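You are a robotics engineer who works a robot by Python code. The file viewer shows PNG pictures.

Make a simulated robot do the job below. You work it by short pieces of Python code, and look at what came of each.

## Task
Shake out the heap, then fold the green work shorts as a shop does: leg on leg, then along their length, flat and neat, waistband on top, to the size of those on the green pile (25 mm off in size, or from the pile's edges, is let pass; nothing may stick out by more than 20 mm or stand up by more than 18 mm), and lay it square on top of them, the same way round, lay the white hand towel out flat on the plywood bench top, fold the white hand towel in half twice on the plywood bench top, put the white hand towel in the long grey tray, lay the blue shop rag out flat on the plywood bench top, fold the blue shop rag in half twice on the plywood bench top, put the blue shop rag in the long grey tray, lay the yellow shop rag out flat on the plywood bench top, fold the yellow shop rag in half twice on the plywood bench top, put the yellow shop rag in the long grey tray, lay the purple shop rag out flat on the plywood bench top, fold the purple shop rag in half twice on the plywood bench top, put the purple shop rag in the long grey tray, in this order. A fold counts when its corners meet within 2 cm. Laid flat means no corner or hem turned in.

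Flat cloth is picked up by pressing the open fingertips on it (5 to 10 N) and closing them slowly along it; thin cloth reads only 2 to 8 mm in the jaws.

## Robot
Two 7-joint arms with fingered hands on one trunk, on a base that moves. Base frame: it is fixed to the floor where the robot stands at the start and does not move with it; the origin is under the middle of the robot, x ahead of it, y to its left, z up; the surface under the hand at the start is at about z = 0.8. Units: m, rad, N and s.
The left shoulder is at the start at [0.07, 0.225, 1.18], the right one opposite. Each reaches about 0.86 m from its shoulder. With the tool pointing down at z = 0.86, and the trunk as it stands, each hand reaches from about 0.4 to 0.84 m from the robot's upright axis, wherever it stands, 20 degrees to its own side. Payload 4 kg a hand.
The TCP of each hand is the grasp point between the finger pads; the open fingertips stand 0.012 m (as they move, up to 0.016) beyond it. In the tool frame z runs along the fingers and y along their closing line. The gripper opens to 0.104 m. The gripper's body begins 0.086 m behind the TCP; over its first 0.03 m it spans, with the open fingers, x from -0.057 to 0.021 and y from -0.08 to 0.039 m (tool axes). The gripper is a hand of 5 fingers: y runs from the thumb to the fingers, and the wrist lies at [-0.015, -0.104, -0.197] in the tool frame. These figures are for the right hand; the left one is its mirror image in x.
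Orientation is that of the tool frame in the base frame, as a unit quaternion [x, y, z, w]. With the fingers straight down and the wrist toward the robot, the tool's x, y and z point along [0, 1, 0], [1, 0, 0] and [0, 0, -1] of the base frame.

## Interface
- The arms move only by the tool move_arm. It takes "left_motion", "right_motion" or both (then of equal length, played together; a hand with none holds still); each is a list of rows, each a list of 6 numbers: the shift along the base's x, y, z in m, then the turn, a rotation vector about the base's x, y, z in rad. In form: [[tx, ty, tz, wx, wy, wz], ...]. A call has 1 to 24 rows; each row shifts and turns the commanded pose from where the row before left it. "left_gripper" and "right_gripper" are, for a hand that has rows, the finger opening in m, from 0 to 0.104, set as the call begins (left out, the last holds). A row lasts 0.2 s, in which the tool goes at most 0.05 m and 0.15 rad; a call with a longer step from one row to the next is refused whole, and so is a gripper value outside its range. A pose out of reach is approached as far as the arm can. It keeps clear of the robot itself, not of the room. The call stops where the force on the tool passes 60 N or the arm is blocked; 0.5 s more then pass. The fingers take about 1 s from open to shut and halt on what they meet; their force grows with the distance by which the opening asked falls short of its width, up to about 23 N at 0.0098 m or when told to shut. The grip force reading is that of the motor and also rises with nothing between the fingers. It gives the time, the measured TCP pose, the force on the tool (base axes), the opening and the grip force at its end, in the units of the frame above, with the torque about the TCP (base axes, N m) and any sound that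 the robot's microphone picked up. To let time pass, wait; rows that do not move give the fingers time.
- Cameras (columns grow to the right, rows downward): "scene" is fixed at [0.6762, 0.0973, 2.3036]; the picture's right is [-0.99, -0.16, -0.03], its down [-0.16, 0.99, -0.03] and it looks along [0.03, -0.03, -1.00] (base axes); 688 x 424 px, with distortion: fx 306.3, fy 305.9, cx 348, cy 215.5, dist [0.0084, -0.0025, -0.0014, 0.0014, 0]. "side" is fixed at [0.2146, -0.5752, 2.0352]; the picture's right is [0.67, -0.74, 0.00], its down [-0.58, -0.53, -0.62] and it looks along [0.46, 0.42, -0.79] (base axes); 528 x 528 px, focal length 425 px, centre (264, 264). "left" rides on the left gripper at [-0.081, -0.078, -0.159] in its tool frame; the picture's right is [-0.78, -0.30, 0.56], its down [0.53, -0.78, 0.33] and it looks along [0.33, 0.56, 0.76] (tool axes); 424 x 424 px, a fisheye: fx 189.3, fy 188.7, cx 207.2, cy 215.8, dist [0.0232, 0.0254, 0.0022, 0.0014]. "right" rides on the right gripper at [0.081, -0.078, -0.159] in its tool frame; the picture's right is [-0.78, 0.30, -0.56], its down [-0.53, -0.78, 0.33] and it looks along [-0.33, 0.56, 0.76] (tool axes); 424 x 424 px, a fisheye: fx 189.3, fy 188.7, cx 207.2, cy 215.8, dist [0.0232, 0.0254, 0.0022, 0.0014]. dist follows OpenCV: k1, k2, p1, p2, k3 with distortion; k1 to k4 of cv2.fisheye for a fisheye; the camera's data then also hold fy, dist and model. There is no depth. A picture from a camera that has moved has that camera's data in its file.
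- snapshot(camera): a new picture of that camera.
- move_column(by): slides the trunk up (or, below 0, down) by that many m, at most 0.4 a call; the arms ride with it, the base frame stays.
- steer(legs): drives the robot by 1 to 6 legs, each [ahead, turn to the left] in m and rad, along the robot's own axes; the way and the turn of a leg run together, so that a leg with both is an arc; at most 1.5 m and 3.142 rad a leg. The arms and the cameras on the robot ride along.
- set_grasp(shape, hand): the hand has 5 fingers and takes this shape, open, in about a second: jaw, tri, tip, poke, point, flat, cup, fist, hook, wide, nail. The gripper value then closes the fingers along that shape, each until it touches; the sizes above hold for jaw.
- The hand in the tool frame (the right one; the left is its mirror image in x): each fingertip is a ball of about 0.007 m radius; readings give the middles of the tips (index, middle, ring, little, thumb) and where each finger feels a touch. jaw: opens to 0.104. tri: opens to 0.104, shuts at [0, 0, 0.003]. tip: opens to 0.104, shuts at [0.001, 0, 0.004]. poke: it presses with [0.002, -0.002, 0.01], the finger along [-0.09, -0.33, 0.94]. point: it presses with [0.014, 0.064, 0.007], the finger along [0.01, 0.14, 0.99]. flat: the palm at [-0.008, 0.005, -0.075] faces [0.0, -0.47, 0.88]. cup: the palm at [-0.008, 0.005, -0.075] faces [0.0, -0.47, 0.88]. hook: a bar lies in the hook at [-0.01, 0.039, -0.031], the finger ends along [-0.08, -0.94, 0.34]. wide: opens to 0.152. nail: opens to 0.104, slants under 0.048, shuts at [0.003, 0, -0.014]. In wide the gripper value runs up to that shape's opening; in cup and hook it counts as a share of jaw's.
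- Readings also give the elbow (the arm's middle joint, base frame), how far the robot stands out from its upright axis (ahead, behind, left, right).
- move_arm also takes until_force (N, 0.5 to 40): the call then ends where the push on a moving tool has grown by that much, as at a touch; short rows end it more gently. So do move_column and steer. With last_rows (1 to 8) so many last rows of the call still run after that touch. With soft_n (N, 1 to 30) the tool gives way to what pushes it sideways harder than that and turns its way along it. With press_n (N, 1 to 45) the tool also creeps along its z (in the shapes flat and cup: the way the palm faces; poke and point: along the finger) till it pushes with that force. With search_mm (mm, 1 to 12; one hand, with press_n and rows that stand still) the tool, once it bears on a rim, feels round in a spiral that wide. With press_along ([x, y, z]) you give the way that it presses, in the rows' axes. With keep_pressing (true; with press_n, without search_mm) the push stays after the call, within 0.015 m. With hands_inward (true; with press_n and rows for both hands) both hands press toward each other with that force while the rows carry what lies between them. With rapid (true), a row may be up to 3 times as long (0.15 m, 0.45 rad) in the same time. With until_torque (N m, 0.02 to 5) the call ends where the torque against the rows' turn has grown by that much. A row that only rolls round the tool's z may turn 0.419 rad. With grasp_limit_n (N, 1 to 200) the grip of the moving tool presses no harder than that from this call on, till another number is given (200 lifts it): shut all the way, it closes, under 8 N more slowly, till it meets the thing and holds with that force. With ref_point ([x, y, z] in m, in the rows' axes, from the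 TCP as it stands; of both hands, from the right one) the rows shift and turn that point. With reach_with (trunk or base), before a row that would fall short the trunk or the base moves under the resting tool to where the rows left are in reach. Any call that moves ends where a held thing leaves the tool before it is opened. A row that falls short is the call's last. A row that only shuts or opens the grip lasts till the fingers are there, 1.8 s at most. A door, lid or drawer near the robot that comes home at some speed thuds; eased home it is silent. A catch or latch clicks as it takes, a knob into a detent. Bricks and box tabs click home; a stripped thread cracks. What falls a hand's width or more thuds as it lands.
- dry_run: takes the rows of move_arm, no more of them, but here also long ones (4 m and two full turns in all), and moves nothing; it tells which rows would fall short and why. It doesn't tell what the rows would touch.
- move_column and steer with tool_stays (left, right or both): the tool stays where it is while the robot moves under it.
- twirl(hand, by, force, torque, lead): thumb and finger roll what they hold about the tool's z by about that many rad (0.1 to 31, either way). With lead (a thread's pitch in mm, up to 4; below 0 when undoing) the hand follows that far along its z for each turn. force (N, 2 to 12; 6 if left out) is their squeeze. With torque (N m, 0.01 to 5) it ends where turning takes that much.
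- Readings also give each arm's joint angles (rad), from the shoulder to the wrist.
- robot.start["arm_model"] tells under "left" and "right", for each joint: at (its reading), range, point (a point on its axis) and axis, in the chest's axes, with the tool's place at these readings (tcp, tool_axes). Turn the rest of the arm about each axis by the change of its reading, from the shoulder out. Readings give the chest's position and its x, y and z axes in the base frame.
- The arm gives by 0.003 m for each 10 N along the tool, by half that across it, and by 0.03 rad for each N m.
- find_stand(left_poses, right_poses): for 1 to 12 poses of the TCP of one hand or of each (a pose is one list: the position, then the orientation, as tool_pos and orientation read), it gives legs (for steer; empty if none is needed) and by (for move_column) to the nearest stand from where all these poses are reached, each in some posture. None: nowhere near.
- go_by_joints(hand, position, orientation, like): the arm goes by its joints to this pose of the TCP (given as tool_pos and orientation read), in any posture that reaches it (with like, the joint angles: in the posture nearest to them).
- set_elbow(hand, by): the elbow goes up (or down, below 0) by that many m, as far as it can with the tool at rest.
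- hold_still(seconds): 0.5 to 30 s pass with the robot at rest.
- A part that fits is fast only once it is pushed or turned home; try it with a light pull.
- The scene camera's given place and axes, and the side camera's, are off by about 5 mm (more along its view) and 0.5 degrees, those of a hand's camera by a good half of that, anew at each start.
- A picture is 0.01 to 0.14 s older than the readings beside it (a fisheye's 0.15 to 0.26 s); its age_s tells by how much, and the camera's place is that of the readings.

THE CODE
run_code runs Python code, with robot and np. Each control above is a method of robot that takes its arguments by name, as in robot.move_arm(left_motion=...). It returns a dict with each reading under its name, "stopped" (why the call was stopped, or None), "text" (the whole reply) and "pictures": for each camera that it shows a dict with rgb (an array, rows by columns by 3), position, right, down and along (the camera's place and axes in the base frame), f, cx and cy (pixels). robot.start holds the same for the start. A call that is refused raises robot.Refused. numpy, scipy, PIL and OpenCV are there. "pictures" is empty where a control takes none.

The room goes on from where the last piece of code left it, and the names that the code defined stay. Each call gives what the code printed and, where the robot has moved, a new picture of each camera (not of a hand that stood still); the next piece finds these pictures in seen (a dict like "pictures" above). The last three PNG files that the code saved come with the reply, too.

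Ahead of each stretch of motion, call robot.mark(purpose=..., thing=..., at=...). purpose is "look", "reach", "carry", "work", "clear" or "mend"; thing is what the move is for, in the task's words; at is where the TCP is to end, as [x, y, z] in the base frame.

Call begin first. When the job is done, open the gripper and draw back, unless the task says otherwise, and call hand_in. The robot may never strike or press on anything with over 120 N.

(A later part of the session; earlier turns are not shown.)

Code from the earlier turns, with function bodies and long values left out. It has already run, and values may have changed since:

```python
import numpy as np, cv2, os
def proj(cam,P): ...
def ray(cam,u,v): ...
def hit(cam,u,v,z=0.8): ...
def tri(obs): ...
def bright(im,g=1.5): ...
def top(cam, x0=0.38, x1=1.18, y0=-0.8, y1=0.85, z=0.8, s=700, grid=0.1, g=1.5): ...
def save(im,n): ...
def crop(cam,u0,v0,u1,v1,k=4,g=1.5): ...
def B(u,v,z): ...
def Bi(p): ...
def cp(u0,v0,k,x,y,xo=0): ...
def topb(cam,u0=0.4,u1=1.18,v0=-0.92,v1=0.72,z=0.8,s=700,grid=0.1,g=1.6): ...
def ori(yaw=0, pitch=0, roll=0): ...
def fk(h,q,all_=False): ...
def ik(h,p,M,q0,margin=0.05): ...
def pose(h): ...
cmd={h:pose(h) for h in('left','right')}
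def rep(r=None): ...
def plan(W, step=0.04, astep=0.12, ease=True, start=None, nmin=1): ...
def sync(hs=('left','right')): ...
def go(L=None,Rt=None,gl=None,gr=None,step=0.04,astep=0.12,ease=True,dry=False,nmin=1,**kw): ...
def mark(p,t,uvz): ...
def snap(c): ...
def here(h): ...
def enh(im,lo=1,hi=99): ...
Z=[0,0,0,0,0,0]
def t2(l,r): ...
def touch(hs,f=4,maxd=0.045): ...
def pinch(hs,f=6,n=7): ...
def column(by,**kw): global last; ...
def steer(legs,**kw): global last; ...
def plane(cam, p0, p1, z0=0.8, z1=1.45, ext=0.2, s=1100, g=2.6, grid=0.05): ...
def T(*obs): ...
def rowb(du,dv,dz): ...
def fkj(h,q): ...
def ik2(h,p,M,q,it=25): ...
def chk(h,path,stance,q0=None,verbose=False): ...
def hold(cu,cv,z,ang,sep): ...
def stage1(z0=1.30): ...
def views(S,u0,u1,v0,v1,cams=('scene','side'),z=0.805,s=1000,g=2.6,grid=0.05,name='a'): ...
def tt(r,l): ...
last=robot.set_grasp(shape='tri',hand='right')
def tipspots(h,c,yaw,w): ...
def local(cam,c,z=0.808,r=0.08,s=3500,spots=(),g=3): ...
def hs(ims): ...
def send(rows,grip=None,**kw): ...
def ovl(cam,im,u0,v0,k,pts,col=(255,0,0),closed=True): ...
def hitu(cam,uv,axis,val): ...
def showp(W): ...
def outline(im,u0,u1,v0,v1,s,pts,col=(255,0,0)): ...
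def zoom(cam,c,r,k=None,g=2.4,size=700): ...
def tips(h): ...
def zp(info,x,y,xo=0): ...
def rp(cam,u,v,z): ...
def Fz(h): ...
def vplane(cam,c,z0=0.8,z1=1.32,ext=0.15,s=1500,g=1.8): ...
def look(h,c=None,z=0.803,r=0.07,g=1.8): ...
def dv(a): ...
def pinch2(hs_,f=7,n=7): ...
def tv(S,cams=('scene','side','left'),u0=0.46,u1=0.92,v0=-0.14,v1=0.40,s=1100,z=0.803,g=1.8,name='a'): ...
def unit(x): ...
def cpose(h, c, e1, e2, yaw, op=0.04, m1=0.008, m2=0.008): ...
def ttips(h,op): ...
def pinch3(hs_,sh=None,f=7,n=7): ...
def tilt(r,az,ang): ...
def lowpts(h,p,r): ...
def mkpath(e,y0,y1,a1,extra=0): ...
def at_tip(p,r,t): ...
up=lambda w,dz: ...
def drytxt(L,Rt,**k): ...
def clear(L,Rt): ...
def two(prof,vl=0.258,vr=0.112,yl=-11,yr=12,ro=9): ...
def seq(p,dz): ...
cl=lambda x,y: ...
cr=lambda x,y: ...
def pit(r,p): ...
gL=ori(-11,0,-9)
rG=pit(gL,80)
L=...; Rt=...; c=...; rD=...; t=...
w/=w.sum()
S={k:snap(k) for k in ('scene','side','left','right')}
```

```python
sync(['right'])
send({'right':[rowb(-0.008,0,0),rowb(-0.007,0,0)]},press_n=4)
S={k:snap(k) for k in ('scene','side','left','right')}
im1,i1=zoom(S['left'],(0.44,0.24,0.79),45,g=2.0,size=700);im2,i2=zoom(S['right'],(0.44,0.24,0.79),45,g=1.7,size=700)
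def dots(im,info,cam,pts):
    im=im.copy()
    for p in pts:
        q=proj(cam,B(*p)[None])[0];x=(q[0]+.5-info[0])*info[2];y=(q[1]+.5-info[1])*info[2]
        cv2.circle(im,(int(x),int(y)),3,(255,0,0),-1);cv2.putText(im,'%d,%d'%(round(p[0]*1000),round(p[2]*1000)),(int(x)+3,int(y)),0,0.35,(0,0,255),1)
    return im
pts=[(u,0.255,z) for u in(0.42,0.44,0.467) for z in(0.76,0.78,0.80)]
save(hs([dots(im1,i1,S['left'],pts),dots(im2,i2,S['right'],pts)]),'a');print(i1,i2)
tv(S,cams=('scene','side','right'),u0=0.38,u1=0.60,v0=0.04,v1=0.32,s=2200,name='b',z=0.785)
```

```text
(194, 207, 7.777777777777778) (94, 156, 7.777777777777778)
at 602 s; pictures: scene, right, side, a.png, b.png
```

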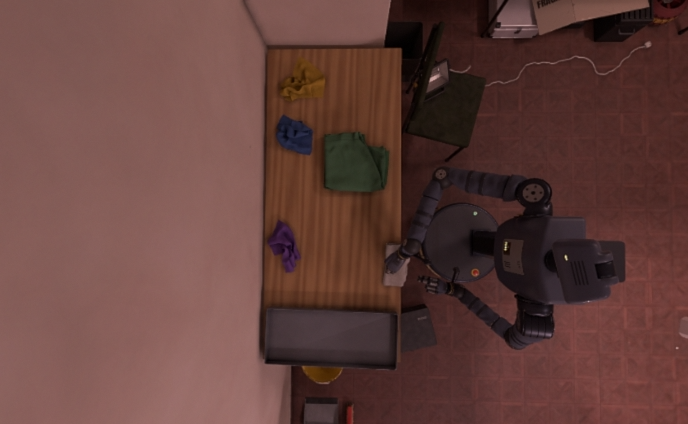

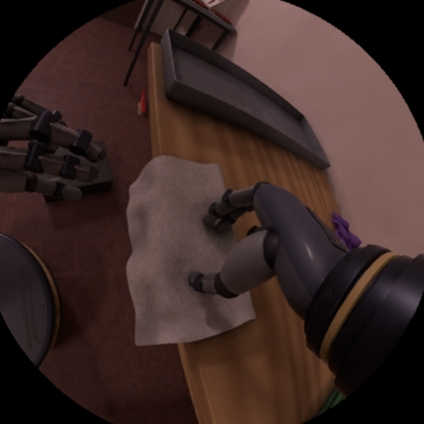

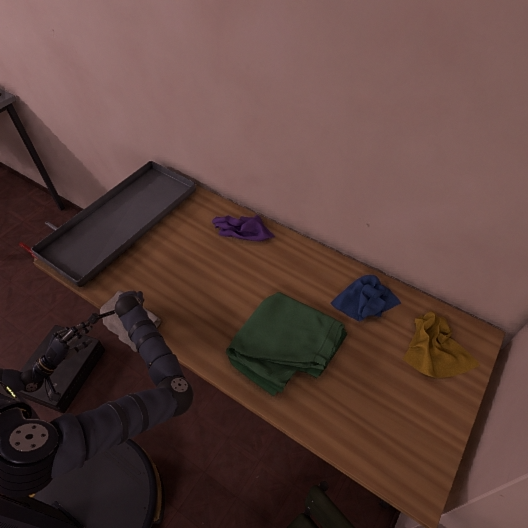

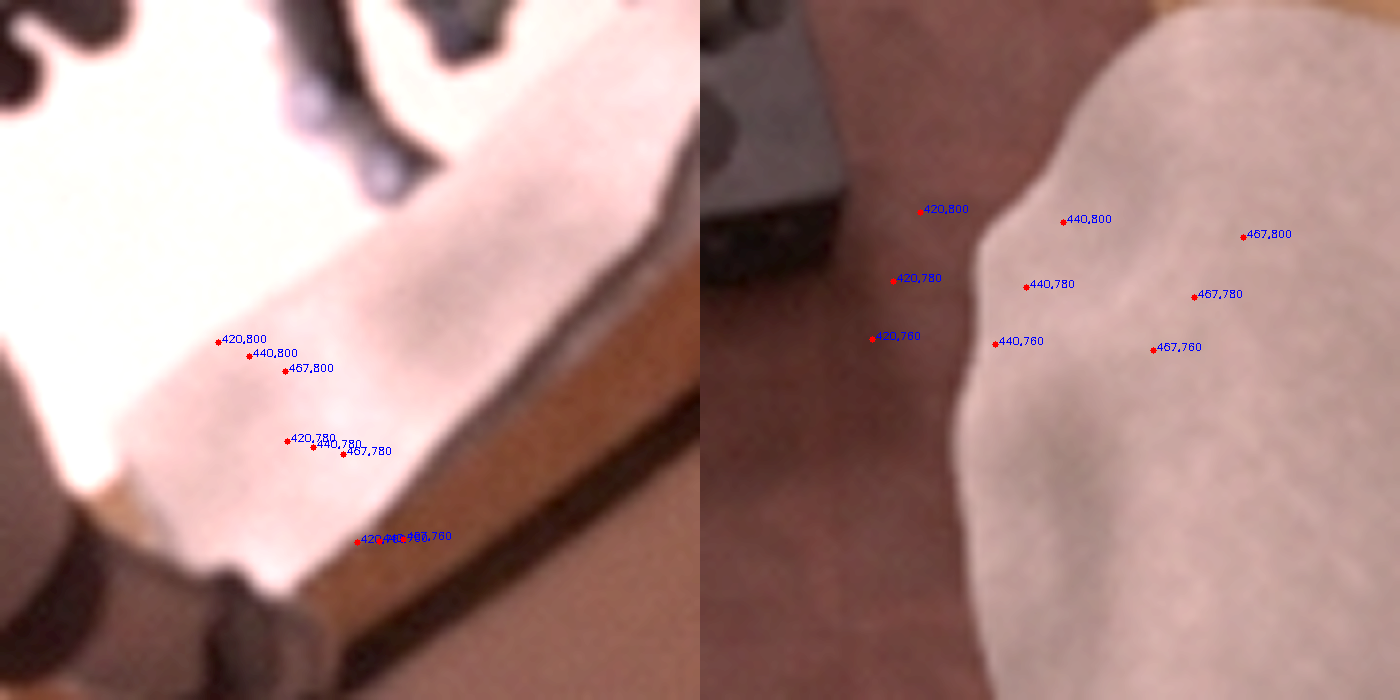

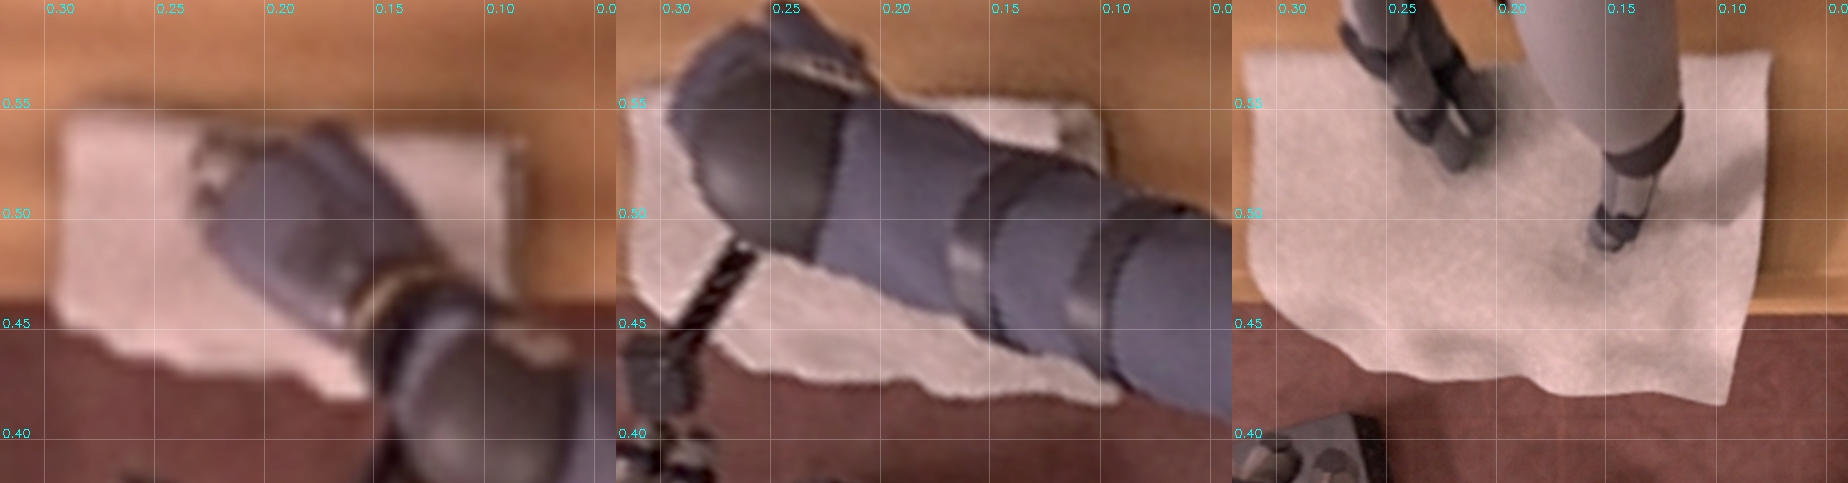

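```python
sync(['left'])
tT3=(0,-0.037,0.003)
L=[(at_tip((0.41,0.215,0.745),rG,tT3),rG),(at_tip((0.448,0.205,0.752),rG,tT3),rG)]
pr=Bi(cmd['right'][0])
L2=[(at_tip((0.45,0.21,0.785),rG,tT3),rG),(at_tip((0.45,0.262,0.79),rG,tT3),rG)]
t=drytxt(L+L2,None);c=clear(L+L2,[(tuple(pr),None)]*4);print(c,t,L[-1][0])
if 'every row' in t and c[0]>0.008:
    mark('reach','white hand towel',(0.452,0.256,0.803))
    go(L,None,gl=0.06,step=0.025)
    print(tips('left')[[0,1,4]].round(4),last['left_contact_force'])
    S={k:snap(k) for k in ('scene','side','left','right')}
    im1,i1=zoom(S['left'],(0.445,0.21,0.785),80,g=2.0,size=800)
    pts=[(u,v,z) for v in(0.205,0.26) for u,z in((0.45,0.77),(0.45,0.79),(0.465,0.77),(0.465,0.795))]
    save(hs([im1,dots(im1,i1,S['left'],pts)]),'a');print(Bi(S['left']['position']))
```

```text
(np.float64(0.009), 6, 11, (np.int64(7), np.int64(7))) every row is in reach (np.float64(0.4514044378684483), np.float64(0.1984007481410026), np.float64(0.7883711379764422))
[[0.4609 0.1808 0.8238]
 [0.4633 0.1986 0.8261]
 [0.4483 0.2052 0.7513]] [-0.5, 0.3, 0.4]
[0.26808606 0.16043928 0.7323    ]
at 604 s; pictures: scene, left, side, a.png
```

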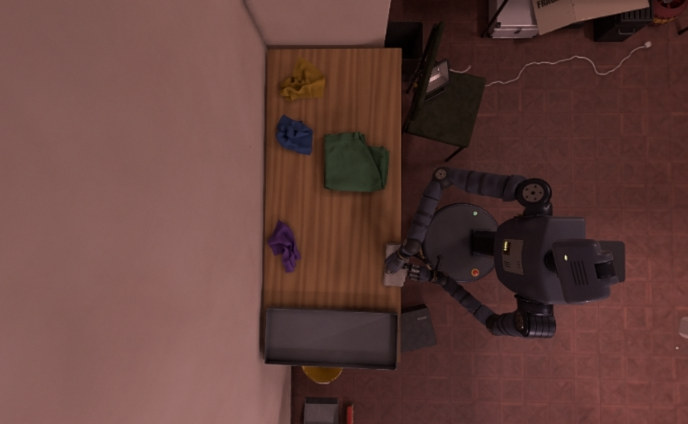

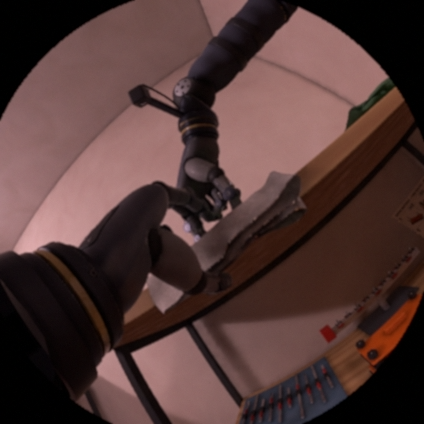

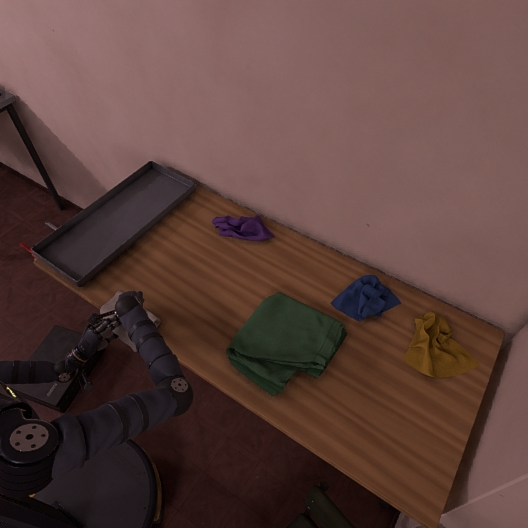

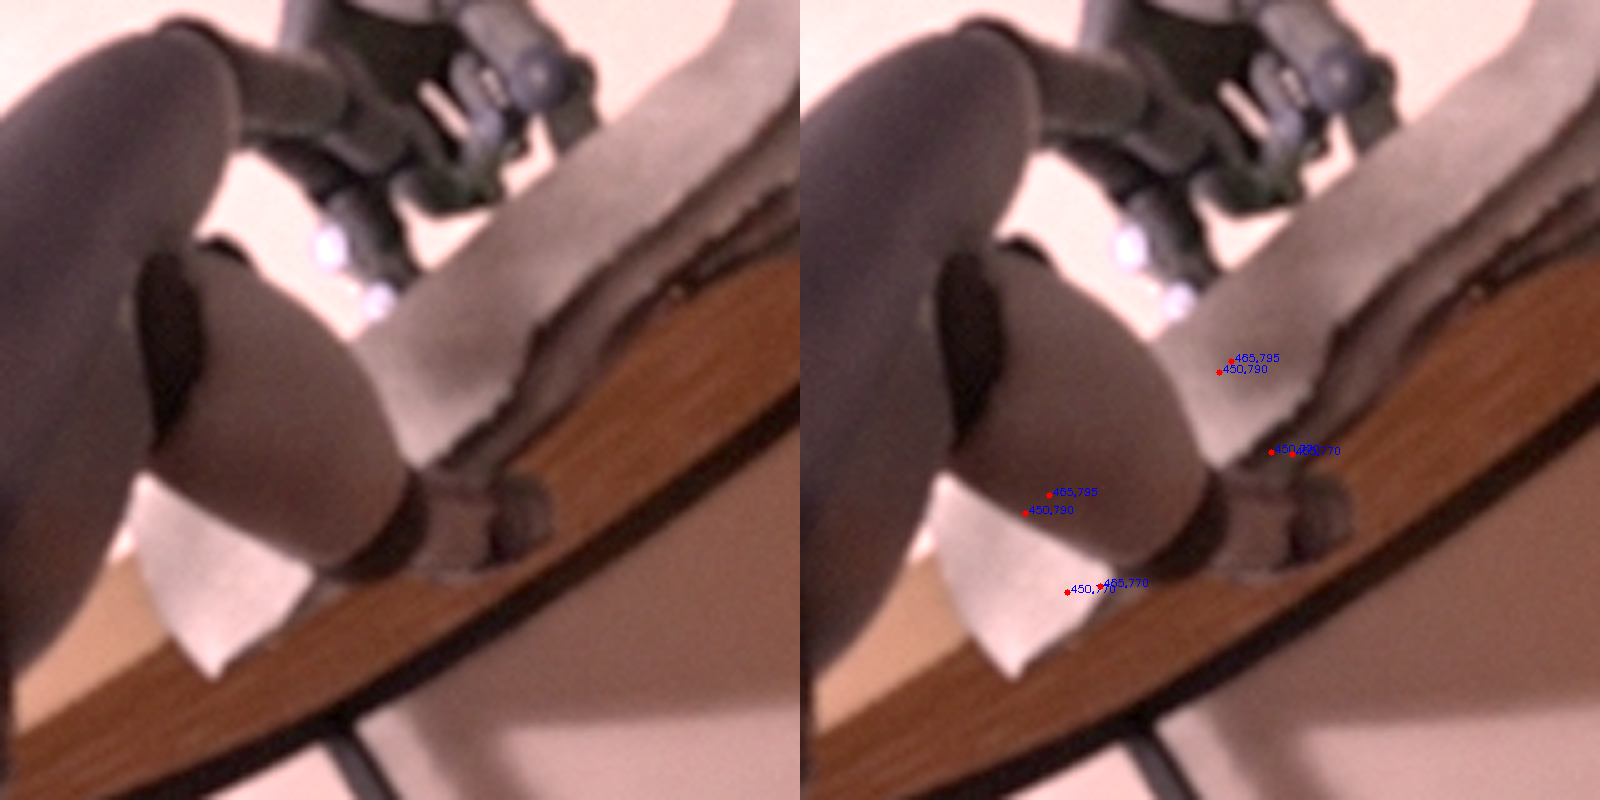

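```python
sync(['left'])
send({'left':[rowb(0.003,-0.001,0)]*5},until_force=1.8)
print(last['stopped'],tips('left')[4].round(4),last['left_contact_force'])
sync(['left'])
send({'left':[rowb(-0.0015,0,0.004),rowb(0,0,0.006),rowb(0,0,0.005),rowb(0,0,0.003)]},{'left':0.028})
print(tips('left')[[0,1,4]].round(4),last['left_contact_force'])
S={k:snap(k) for k in ('scene','side','left','right')}
im1,i1=zoom(S['left'],(0.445,0.21,0.785),80,g=2.0,size=800)
save(hs([im1,zoom(S['right'],(0.445,0.21,0.785),80,g=1.7,size=800)[0]]),'a')
```

```text
None [0.4633 0.1996 0.7489] [0.7, 0.3, 0.8]
[[0.4675 0.1835 0.8093]
 [0.4669 0.2014 0.8105]
 [0.462  0.198  0.7675]] [-2.7, 0.7, -13.4]
at 607 s; pictures: scene, left, side, a.png
```

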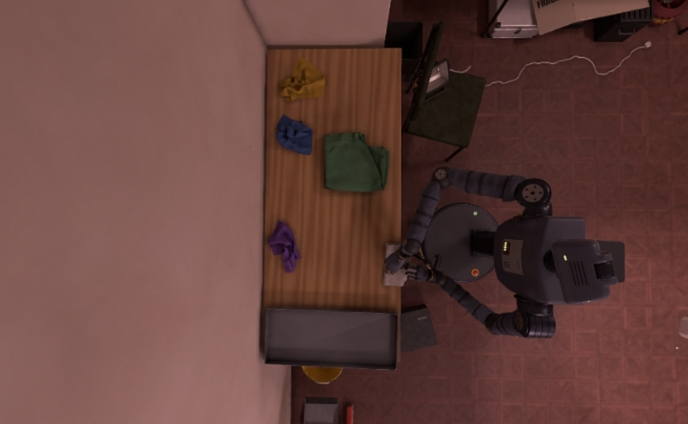

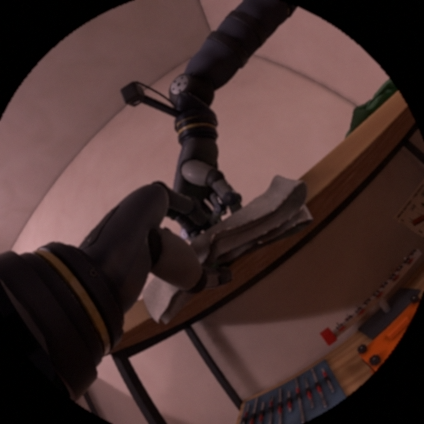

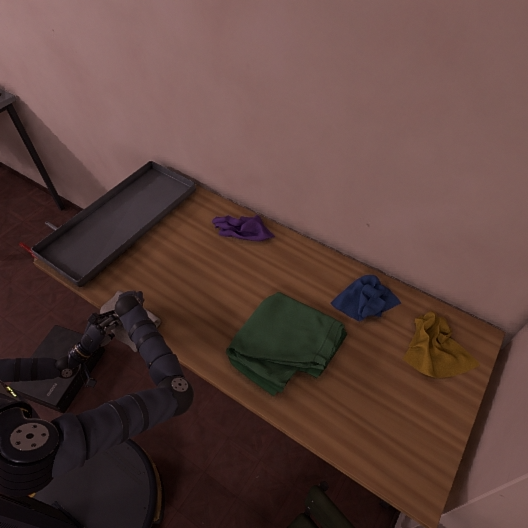

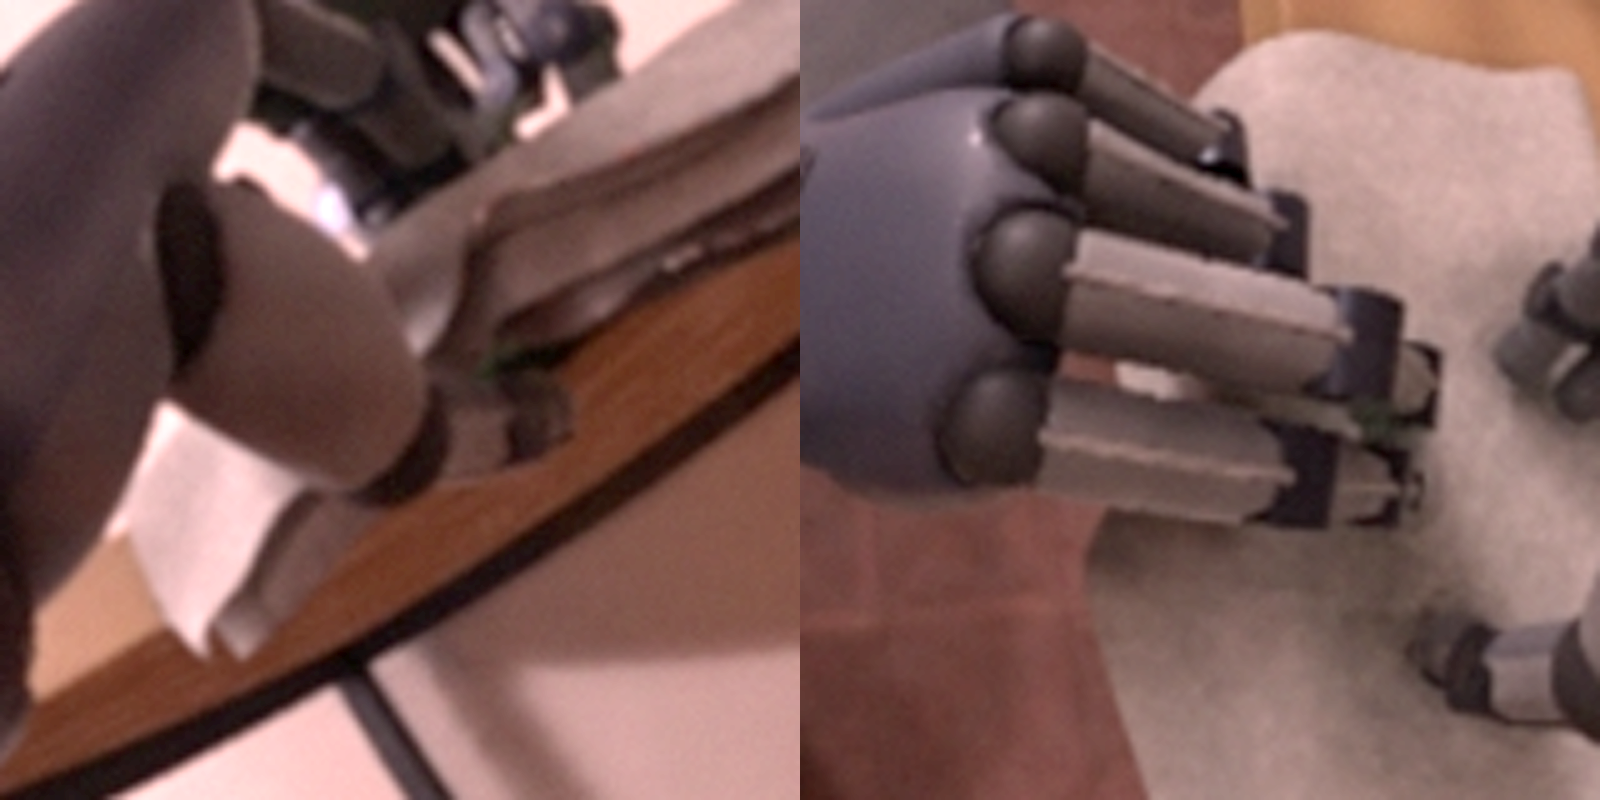

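```python
sync(['left'])
send({'left':[rowb(-0.004,0,-0.003),rowb(-0.005,0,0)]})
print(tips('left')[[0,1,4]].round(4),last['left_contact_force'],Bi(pose('left')[0]).round(4))
sync(['left'])
th=tips('left')[4]
dz=0.787-th[2];du=0.4545-th[0]
send({'left':[rowb(du/3,0,dz/3)]*3},until_force=5)
print(last['stopped'],tips('left')[[0,1,4]].round(4),last['left_contact_force'])
S={k:snap(k) for k in ('scene','side','left','right')}
im1,i1=zoom(S['left'],(0.445,0.21,0.785),80,g=2.0,size=800)
save(hs([im1,zoom(S['right'],(0.445,0.21,0.785),80,g=1.7,size=800)[0]]),'a')
```

```text
[[0.4675 0.1792 0.8191]
 [0.4721 0.1967 0.8217]
 [0.4607 0.1971 0.7696]] [-5.1, -0.2, -16.6] [0.4625 0.1922 0.8009]
stopped in row 1 (left hand): the force on the tool changed by as much as was asked; the commanded pose now lies on the row's line, as far along as the tool got [[0.4641 0.1789 0.8147]
 [0.4686 0.1964 0.8173]
 [0.4578 0.195  0.7769]] [-6.6, 0.9, -15.4]
at 609 s; pictures: scene, left, side, a.png
```

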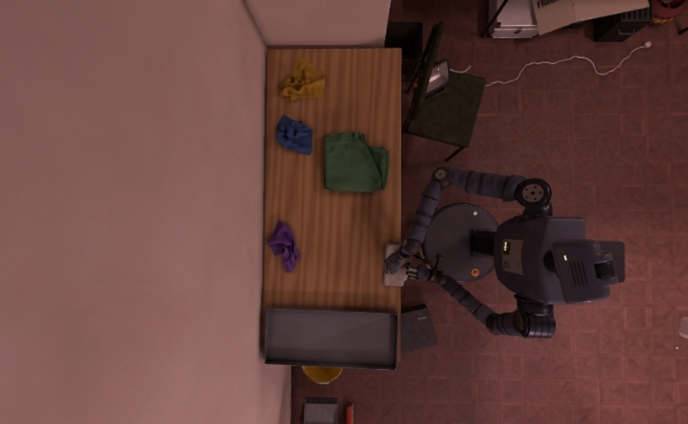

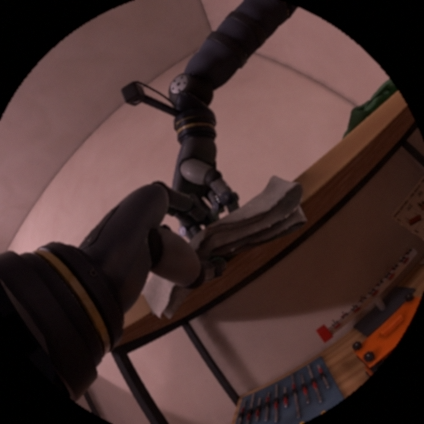

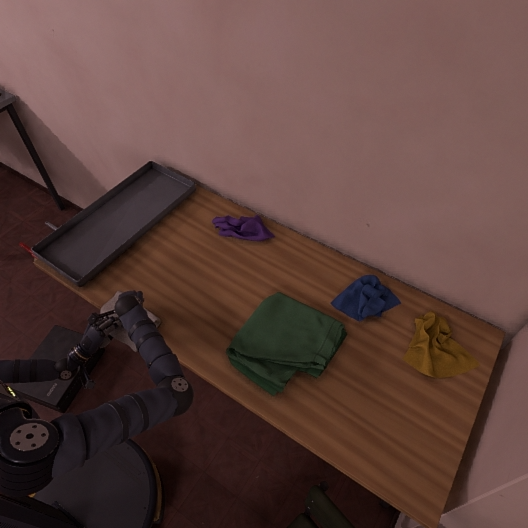

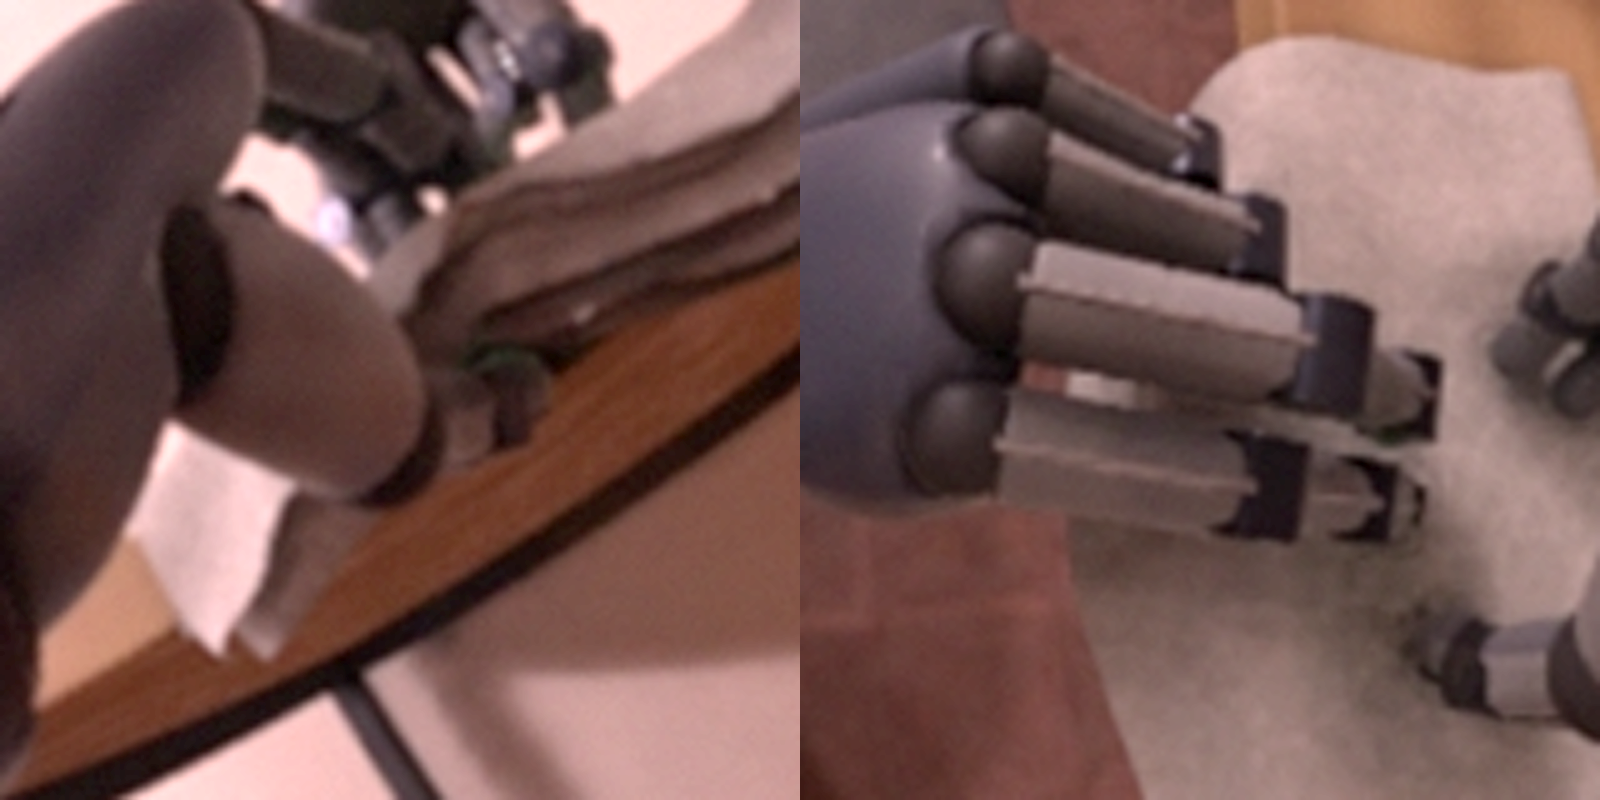

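```python
send({'left':[rowb(-0.005,0,-0.003),rowb(-0.005,0,-0.001)]})
print(tips('left')[[0,1,4]].round(4),last['left_contact_force'],Bi(pose('left')[0]).round(4),last['left_width'])
S={k:snap(k) for k in ('scene','side','left','right')}
im1,i1=zoom(S['left'],(0.445,0.21,0.785),80,g=2.0,size=800)
save(hs([im1,zoom(S['right'],(0.445,0.21,0.785),80,g=1.7,size=800)[0]]),'a');rep()
```

```text
[[0.4555 0.1792 0.8116]
 [0.4601 0.1966 0.8143]
 [0.4481 0.1947 0.7719]] [0.2, 0.1, -0.2] [0.4505 0.1922 0.7935] 0.0285
t 611.0 stopped None base [-0.0339, 0.0978, 0.156] chest z 1.193
  left uvz [0.4505 0.1922 0.7935] yaw -45 z [ 0.96 -0.16 -0.22] F [0.2, 0.1, -0.2] w 0.0285 g 0.1 q [-0.09  0.38 -0.78  1.48 -2.38 -0.96  2.44] el [0.04 0.44 0.88]
  right uvz [0.494  0.1786 0.8169] yaw 56 z [-0.    0.01 -1.  ] F [0.1, -0.1, 1.9] w 0.053 g 0.2 q [ 1.01  0.32 -1.4   1.58  0.86 -0.92  0.31] el [ 0.32 -0.2   1.03]
at 611 s; pictures: scene, left, side, a.png
```

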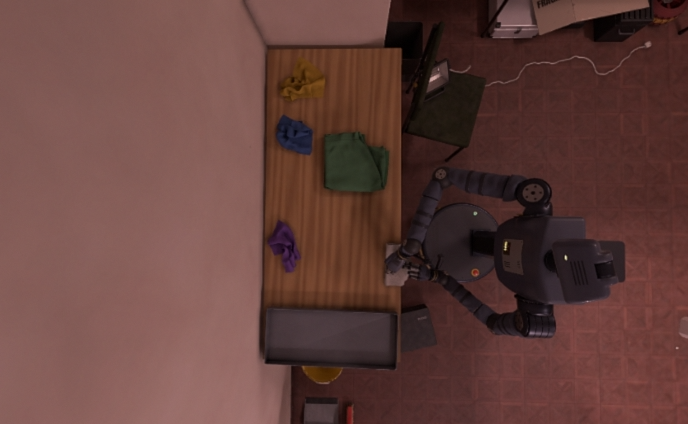

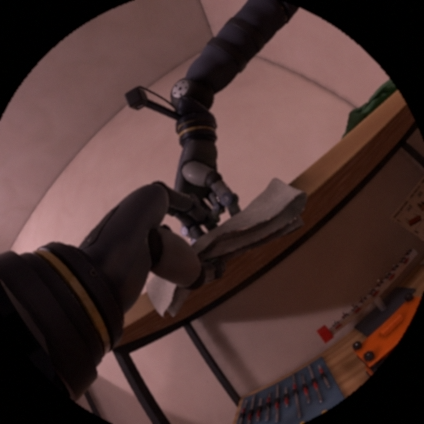

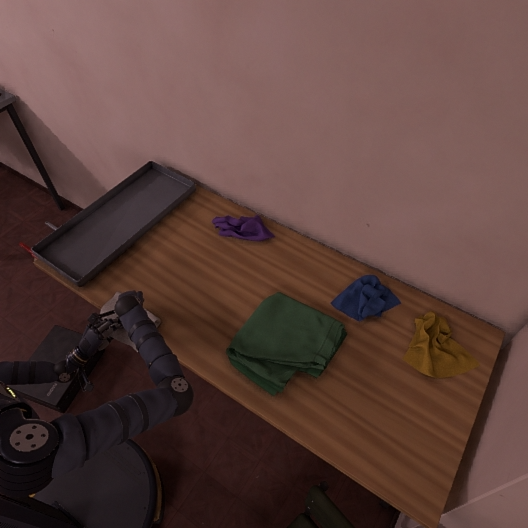

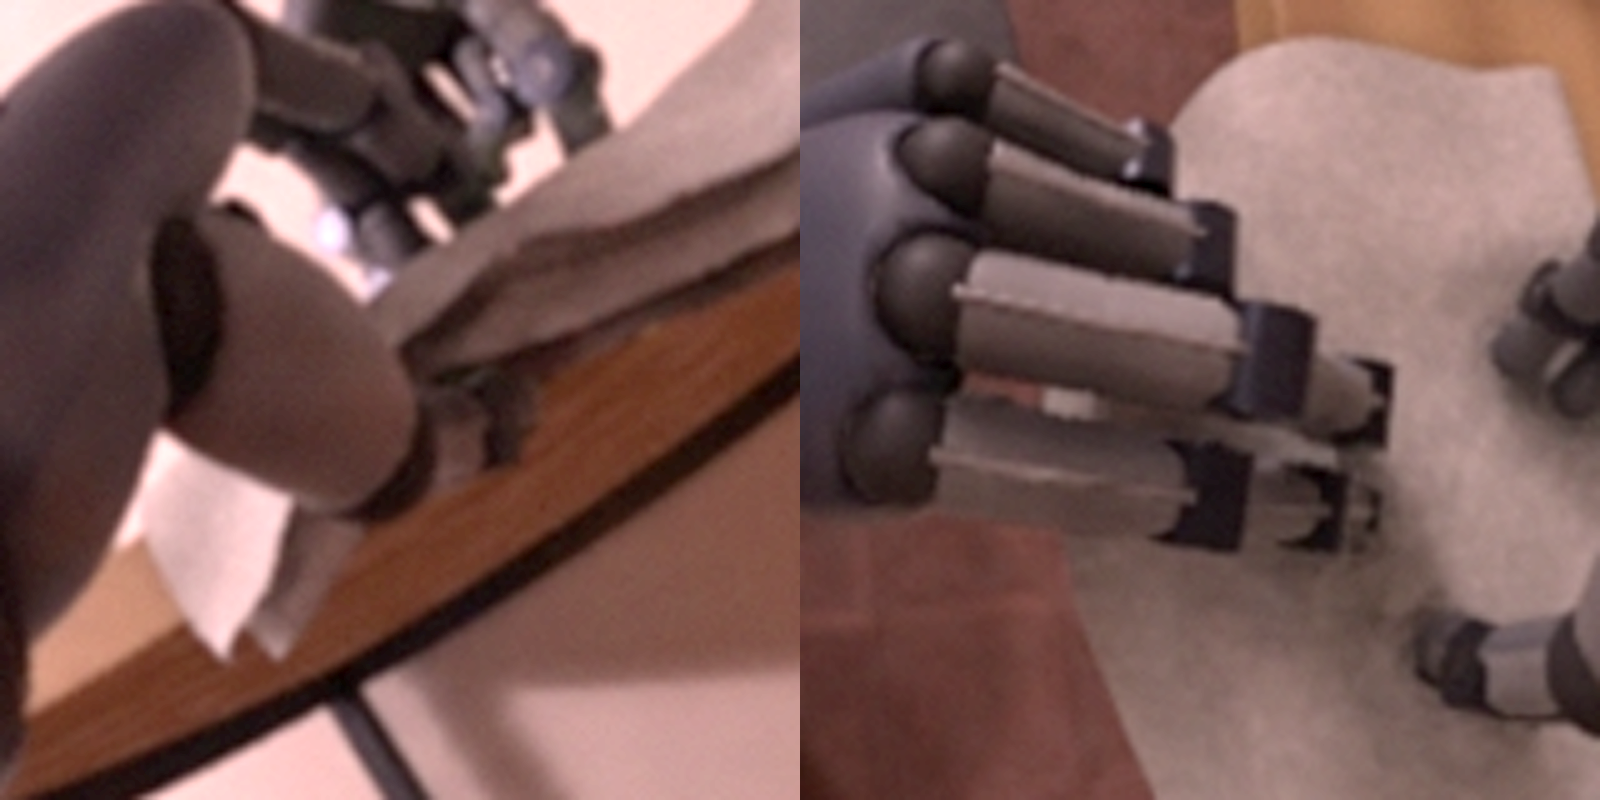

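```python
rep()
```

```text
t 611.0 stopped None base [-0.0339, 0.0978, 0.156] chest z 1.193
  left uvz [0.4505 0.1922 0.7935] yaw -45 z [ 0.96 -0.16 -0.22] F [0.2, 0.1, -0.2] w 0.0285 g 0.1 q [-0.09  0.38 -0.78  1.48 -2.38 -0.96  2.44] el [0.04 0.44 0.88]
  right uvz [0.494  0.1786 0.8169] yaw 56 z [-0.    0.01 -1.  ] F [0.1, -0.1, 1.9] w 0.053 g 0.2 q [ 1.01  0.32 -1.4   1.58  0.86 -0.92  0.31] el [ 0.32 -0.2   1.03]
at 611 s; pictures: none, as the robot has not moved
```

```python
S={k:snap(k) for k in ('scene','side','left','right')}
save(hs([cv2.resize(bright(S['left']['rgb'],1.5),None,fx=1.8,fy=1.8),cv2.resize(bright(S['right']['rgb'],1.5),None,fx=1.8,fy=1.8)]),'a')
save(topb(S['scene'],u0=0.3,s=800),'b')
save(cv2.resize(S['side']['rgb'],None,fx=1.8,fy=1.8),'c')
```

```text
at 611 s; pictures: a.png, b.png, c.png
```

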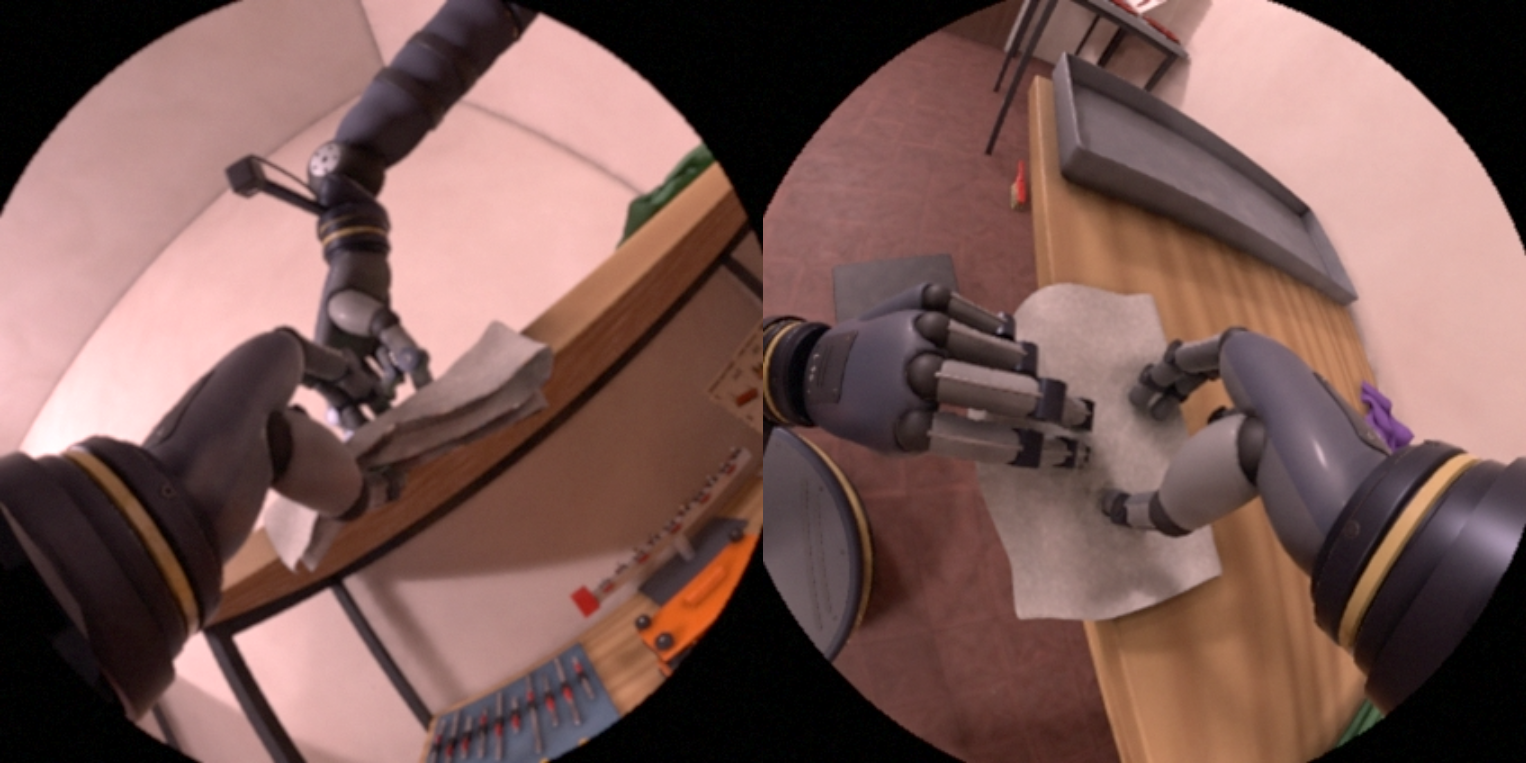

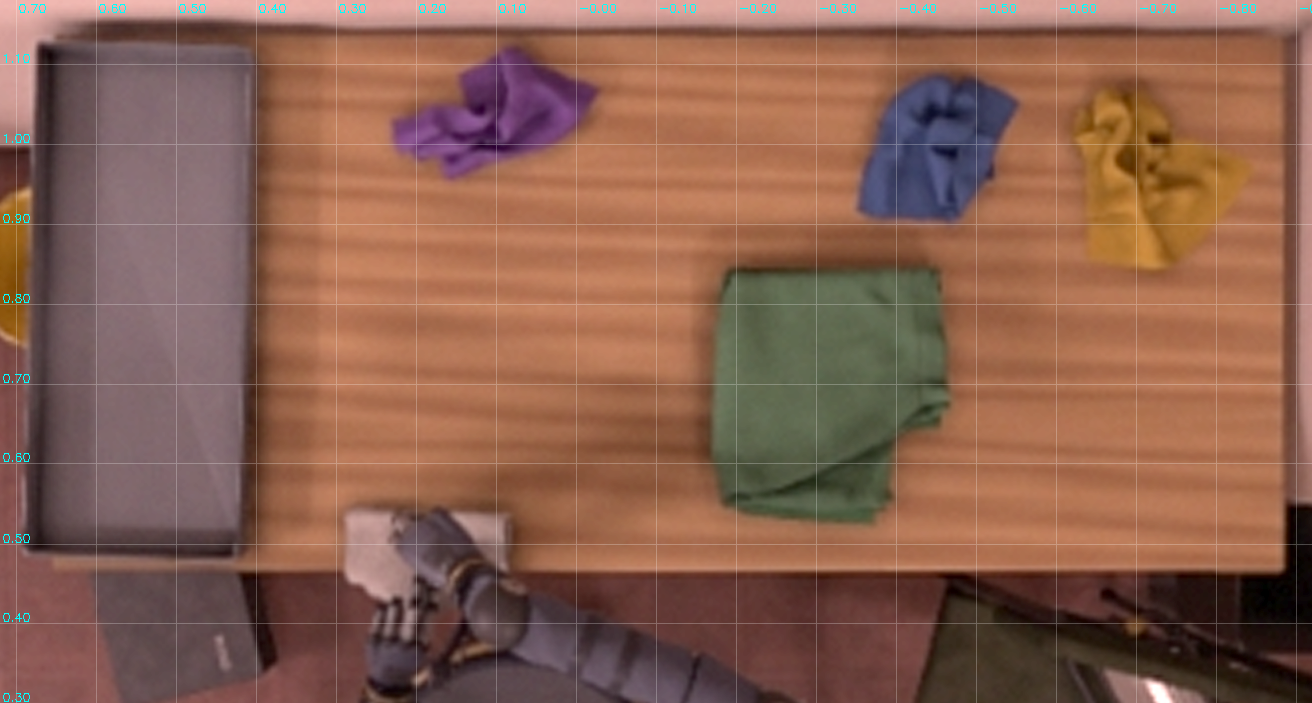

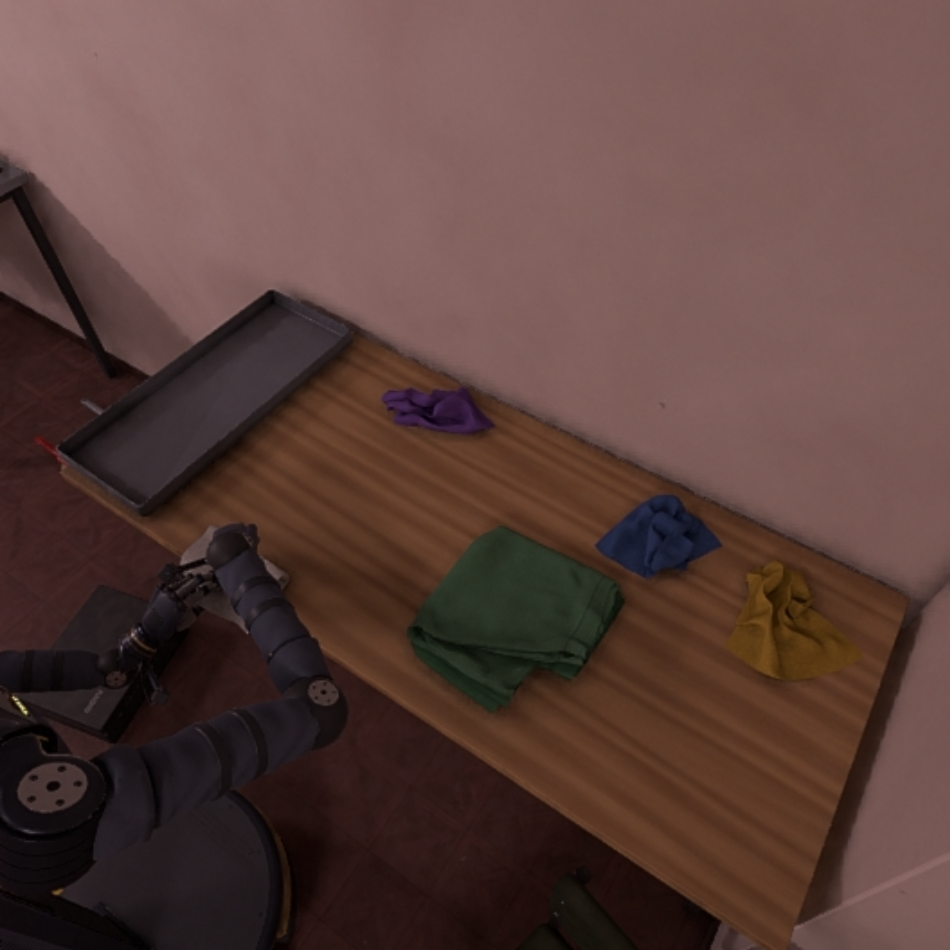

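```python
im,info=zoom(S['left'],(0.45,0.2,0.785),110,g=1.8,size=900)
save(dots(im,info,S['left'],[tips('left')[i] for i in (0,1,4)]),'a')
im,info=zoom(S['right'],(0.46,0.19,0.8),110,g=1.5,size=900)
save(dots(im,info,S['right'],[tips('left')[i] for i in (0,1,4)]),'b')
print(tips('left').round(4));print(tips('right').round(4))
print(cmd['left'][0],Bi(cmd['left'][0]))
```

```text
[[0.4555 0.1792 0.8116]
 [0.4601 0.1966 0.8143]
 [0.401  0.2263 0.8025]
 [0.3958 0.2383 0.805 ]
 [0.4481 0.1947 0.7719]]
[[0.5054 0.2109 0.8131]
 [0.5199 0.2    0.8132]
 [0.511  0.1579 0.8727]
 [0.5195 0.1507 0.8775]
 [0.4751 0.1516 0.8134]]
[0.41511229 0.25680562 0.7926    ] [0.44882758 0.19188836 0.7926    ]
at 611 s; pictures: a.png, b.png
```

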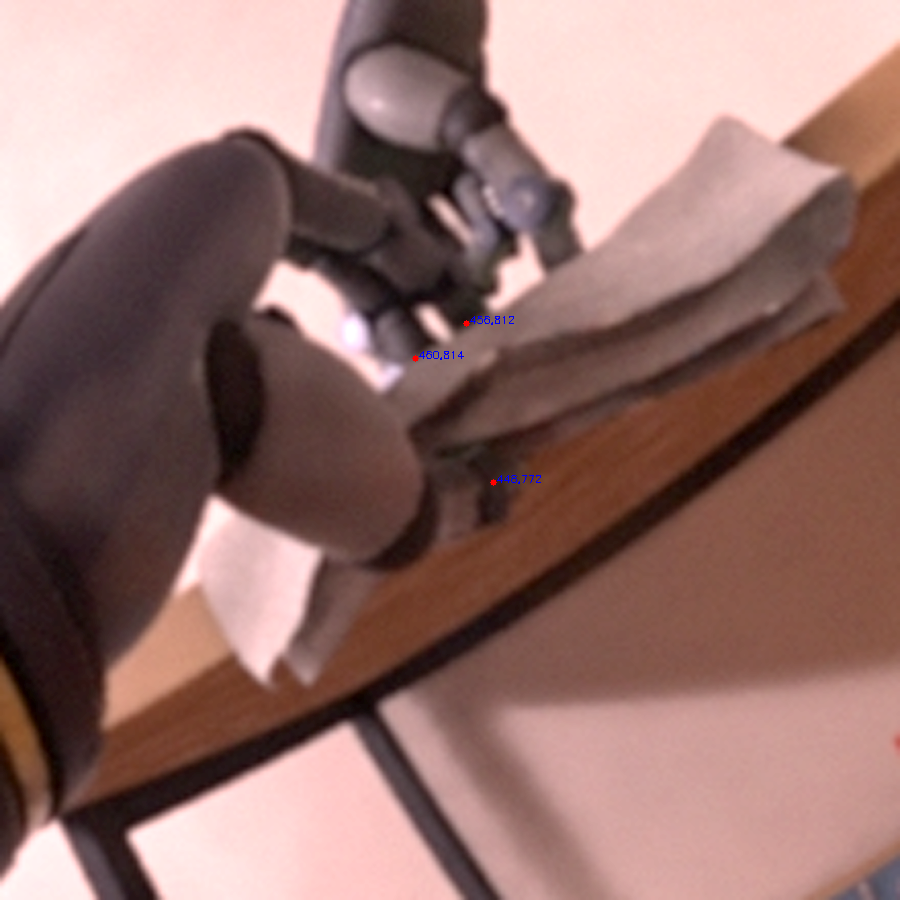

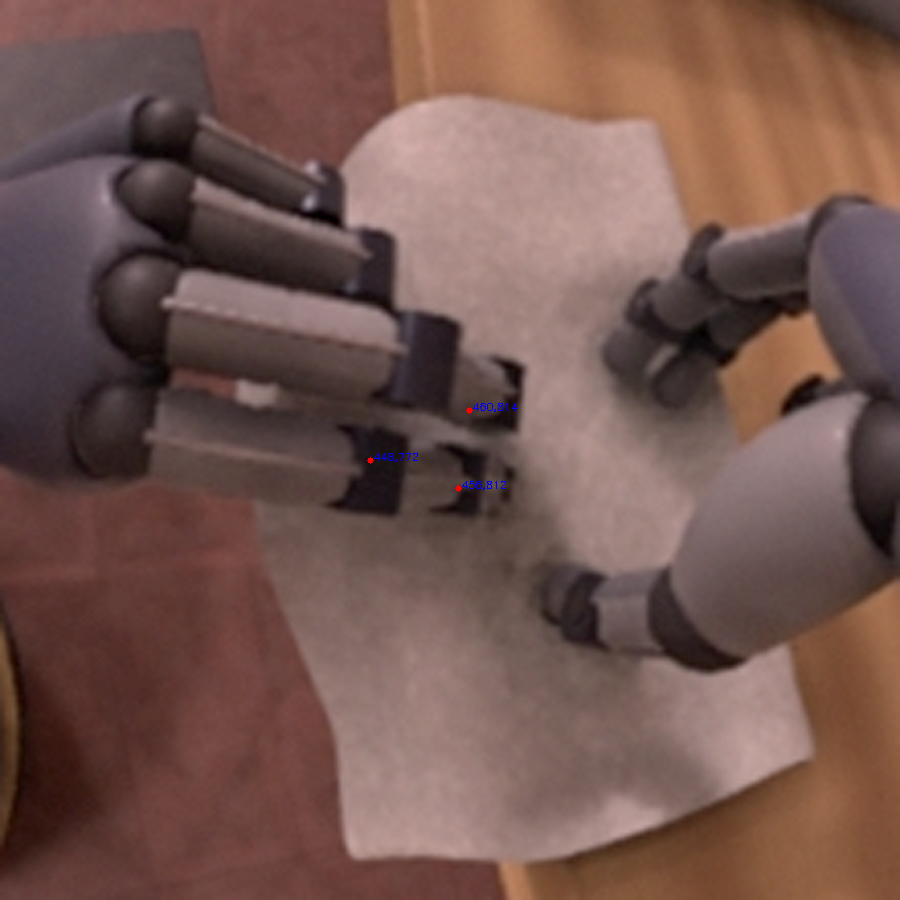

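```python
mark('reach','white hand towel',(0.449,0.252,0.804))
go(L=[((0.448,0.197,0.803),None),((0.448,0.252,0.804),None)],step=0.015)
rep()
S={k:snap(k) for k in ('left','right')}
im,info=zoom(S['left'],(0.45,0.25,0.79),110,g=1.8,size=800)
a=dots(im,info,S['left'],[tips('left')[i] for i in (0,1,4)])
im,info=zoom(S['right'],(0.46,0.22,0.8),110,g=1.5,size=800)
save(hs([a,dots(im,info,S['right'],[tips('left')[i] for i in (0,1,4)])]),'a')
print(tips('left').round(4))
```

```text
t 613.7 stopped None base [-0.0339, 0.0978, 0.156] chest z 1.1931
  left uvz [0.4505 0.2526 0.8082] yaw -45 z [ 0.96 -0.16 -0.22] F [0.0, 0.1, 0.0] w 0.0288 g 0.0 q [-0.13  0.52 -0.72  1.57 -2.34 -0.95  2.5 ] el [0.03 0.48 0.9 ]
  right uvz [0.494  0.1786 0.8171] yaw 56 z [-0.    0.01 -1.  ] F [0.8, -0.6, 0.1] w 0.0522 g 0.0 q [ 1.01  0.32 -1.4   1.58  0.86 -0.92  0.31] el [ 0.32 -0.2   1.03]
[[0.4555 0.2396 0.8263]
 [0.4601 0.257  0.829 ]
 [0.401  0.2866 0.8171]
 [0.3957 0.2986 0.8196]
 [0.4492 0.2561 0.7863]]
at 614 s; pictures: scene, left, side, a.png
```

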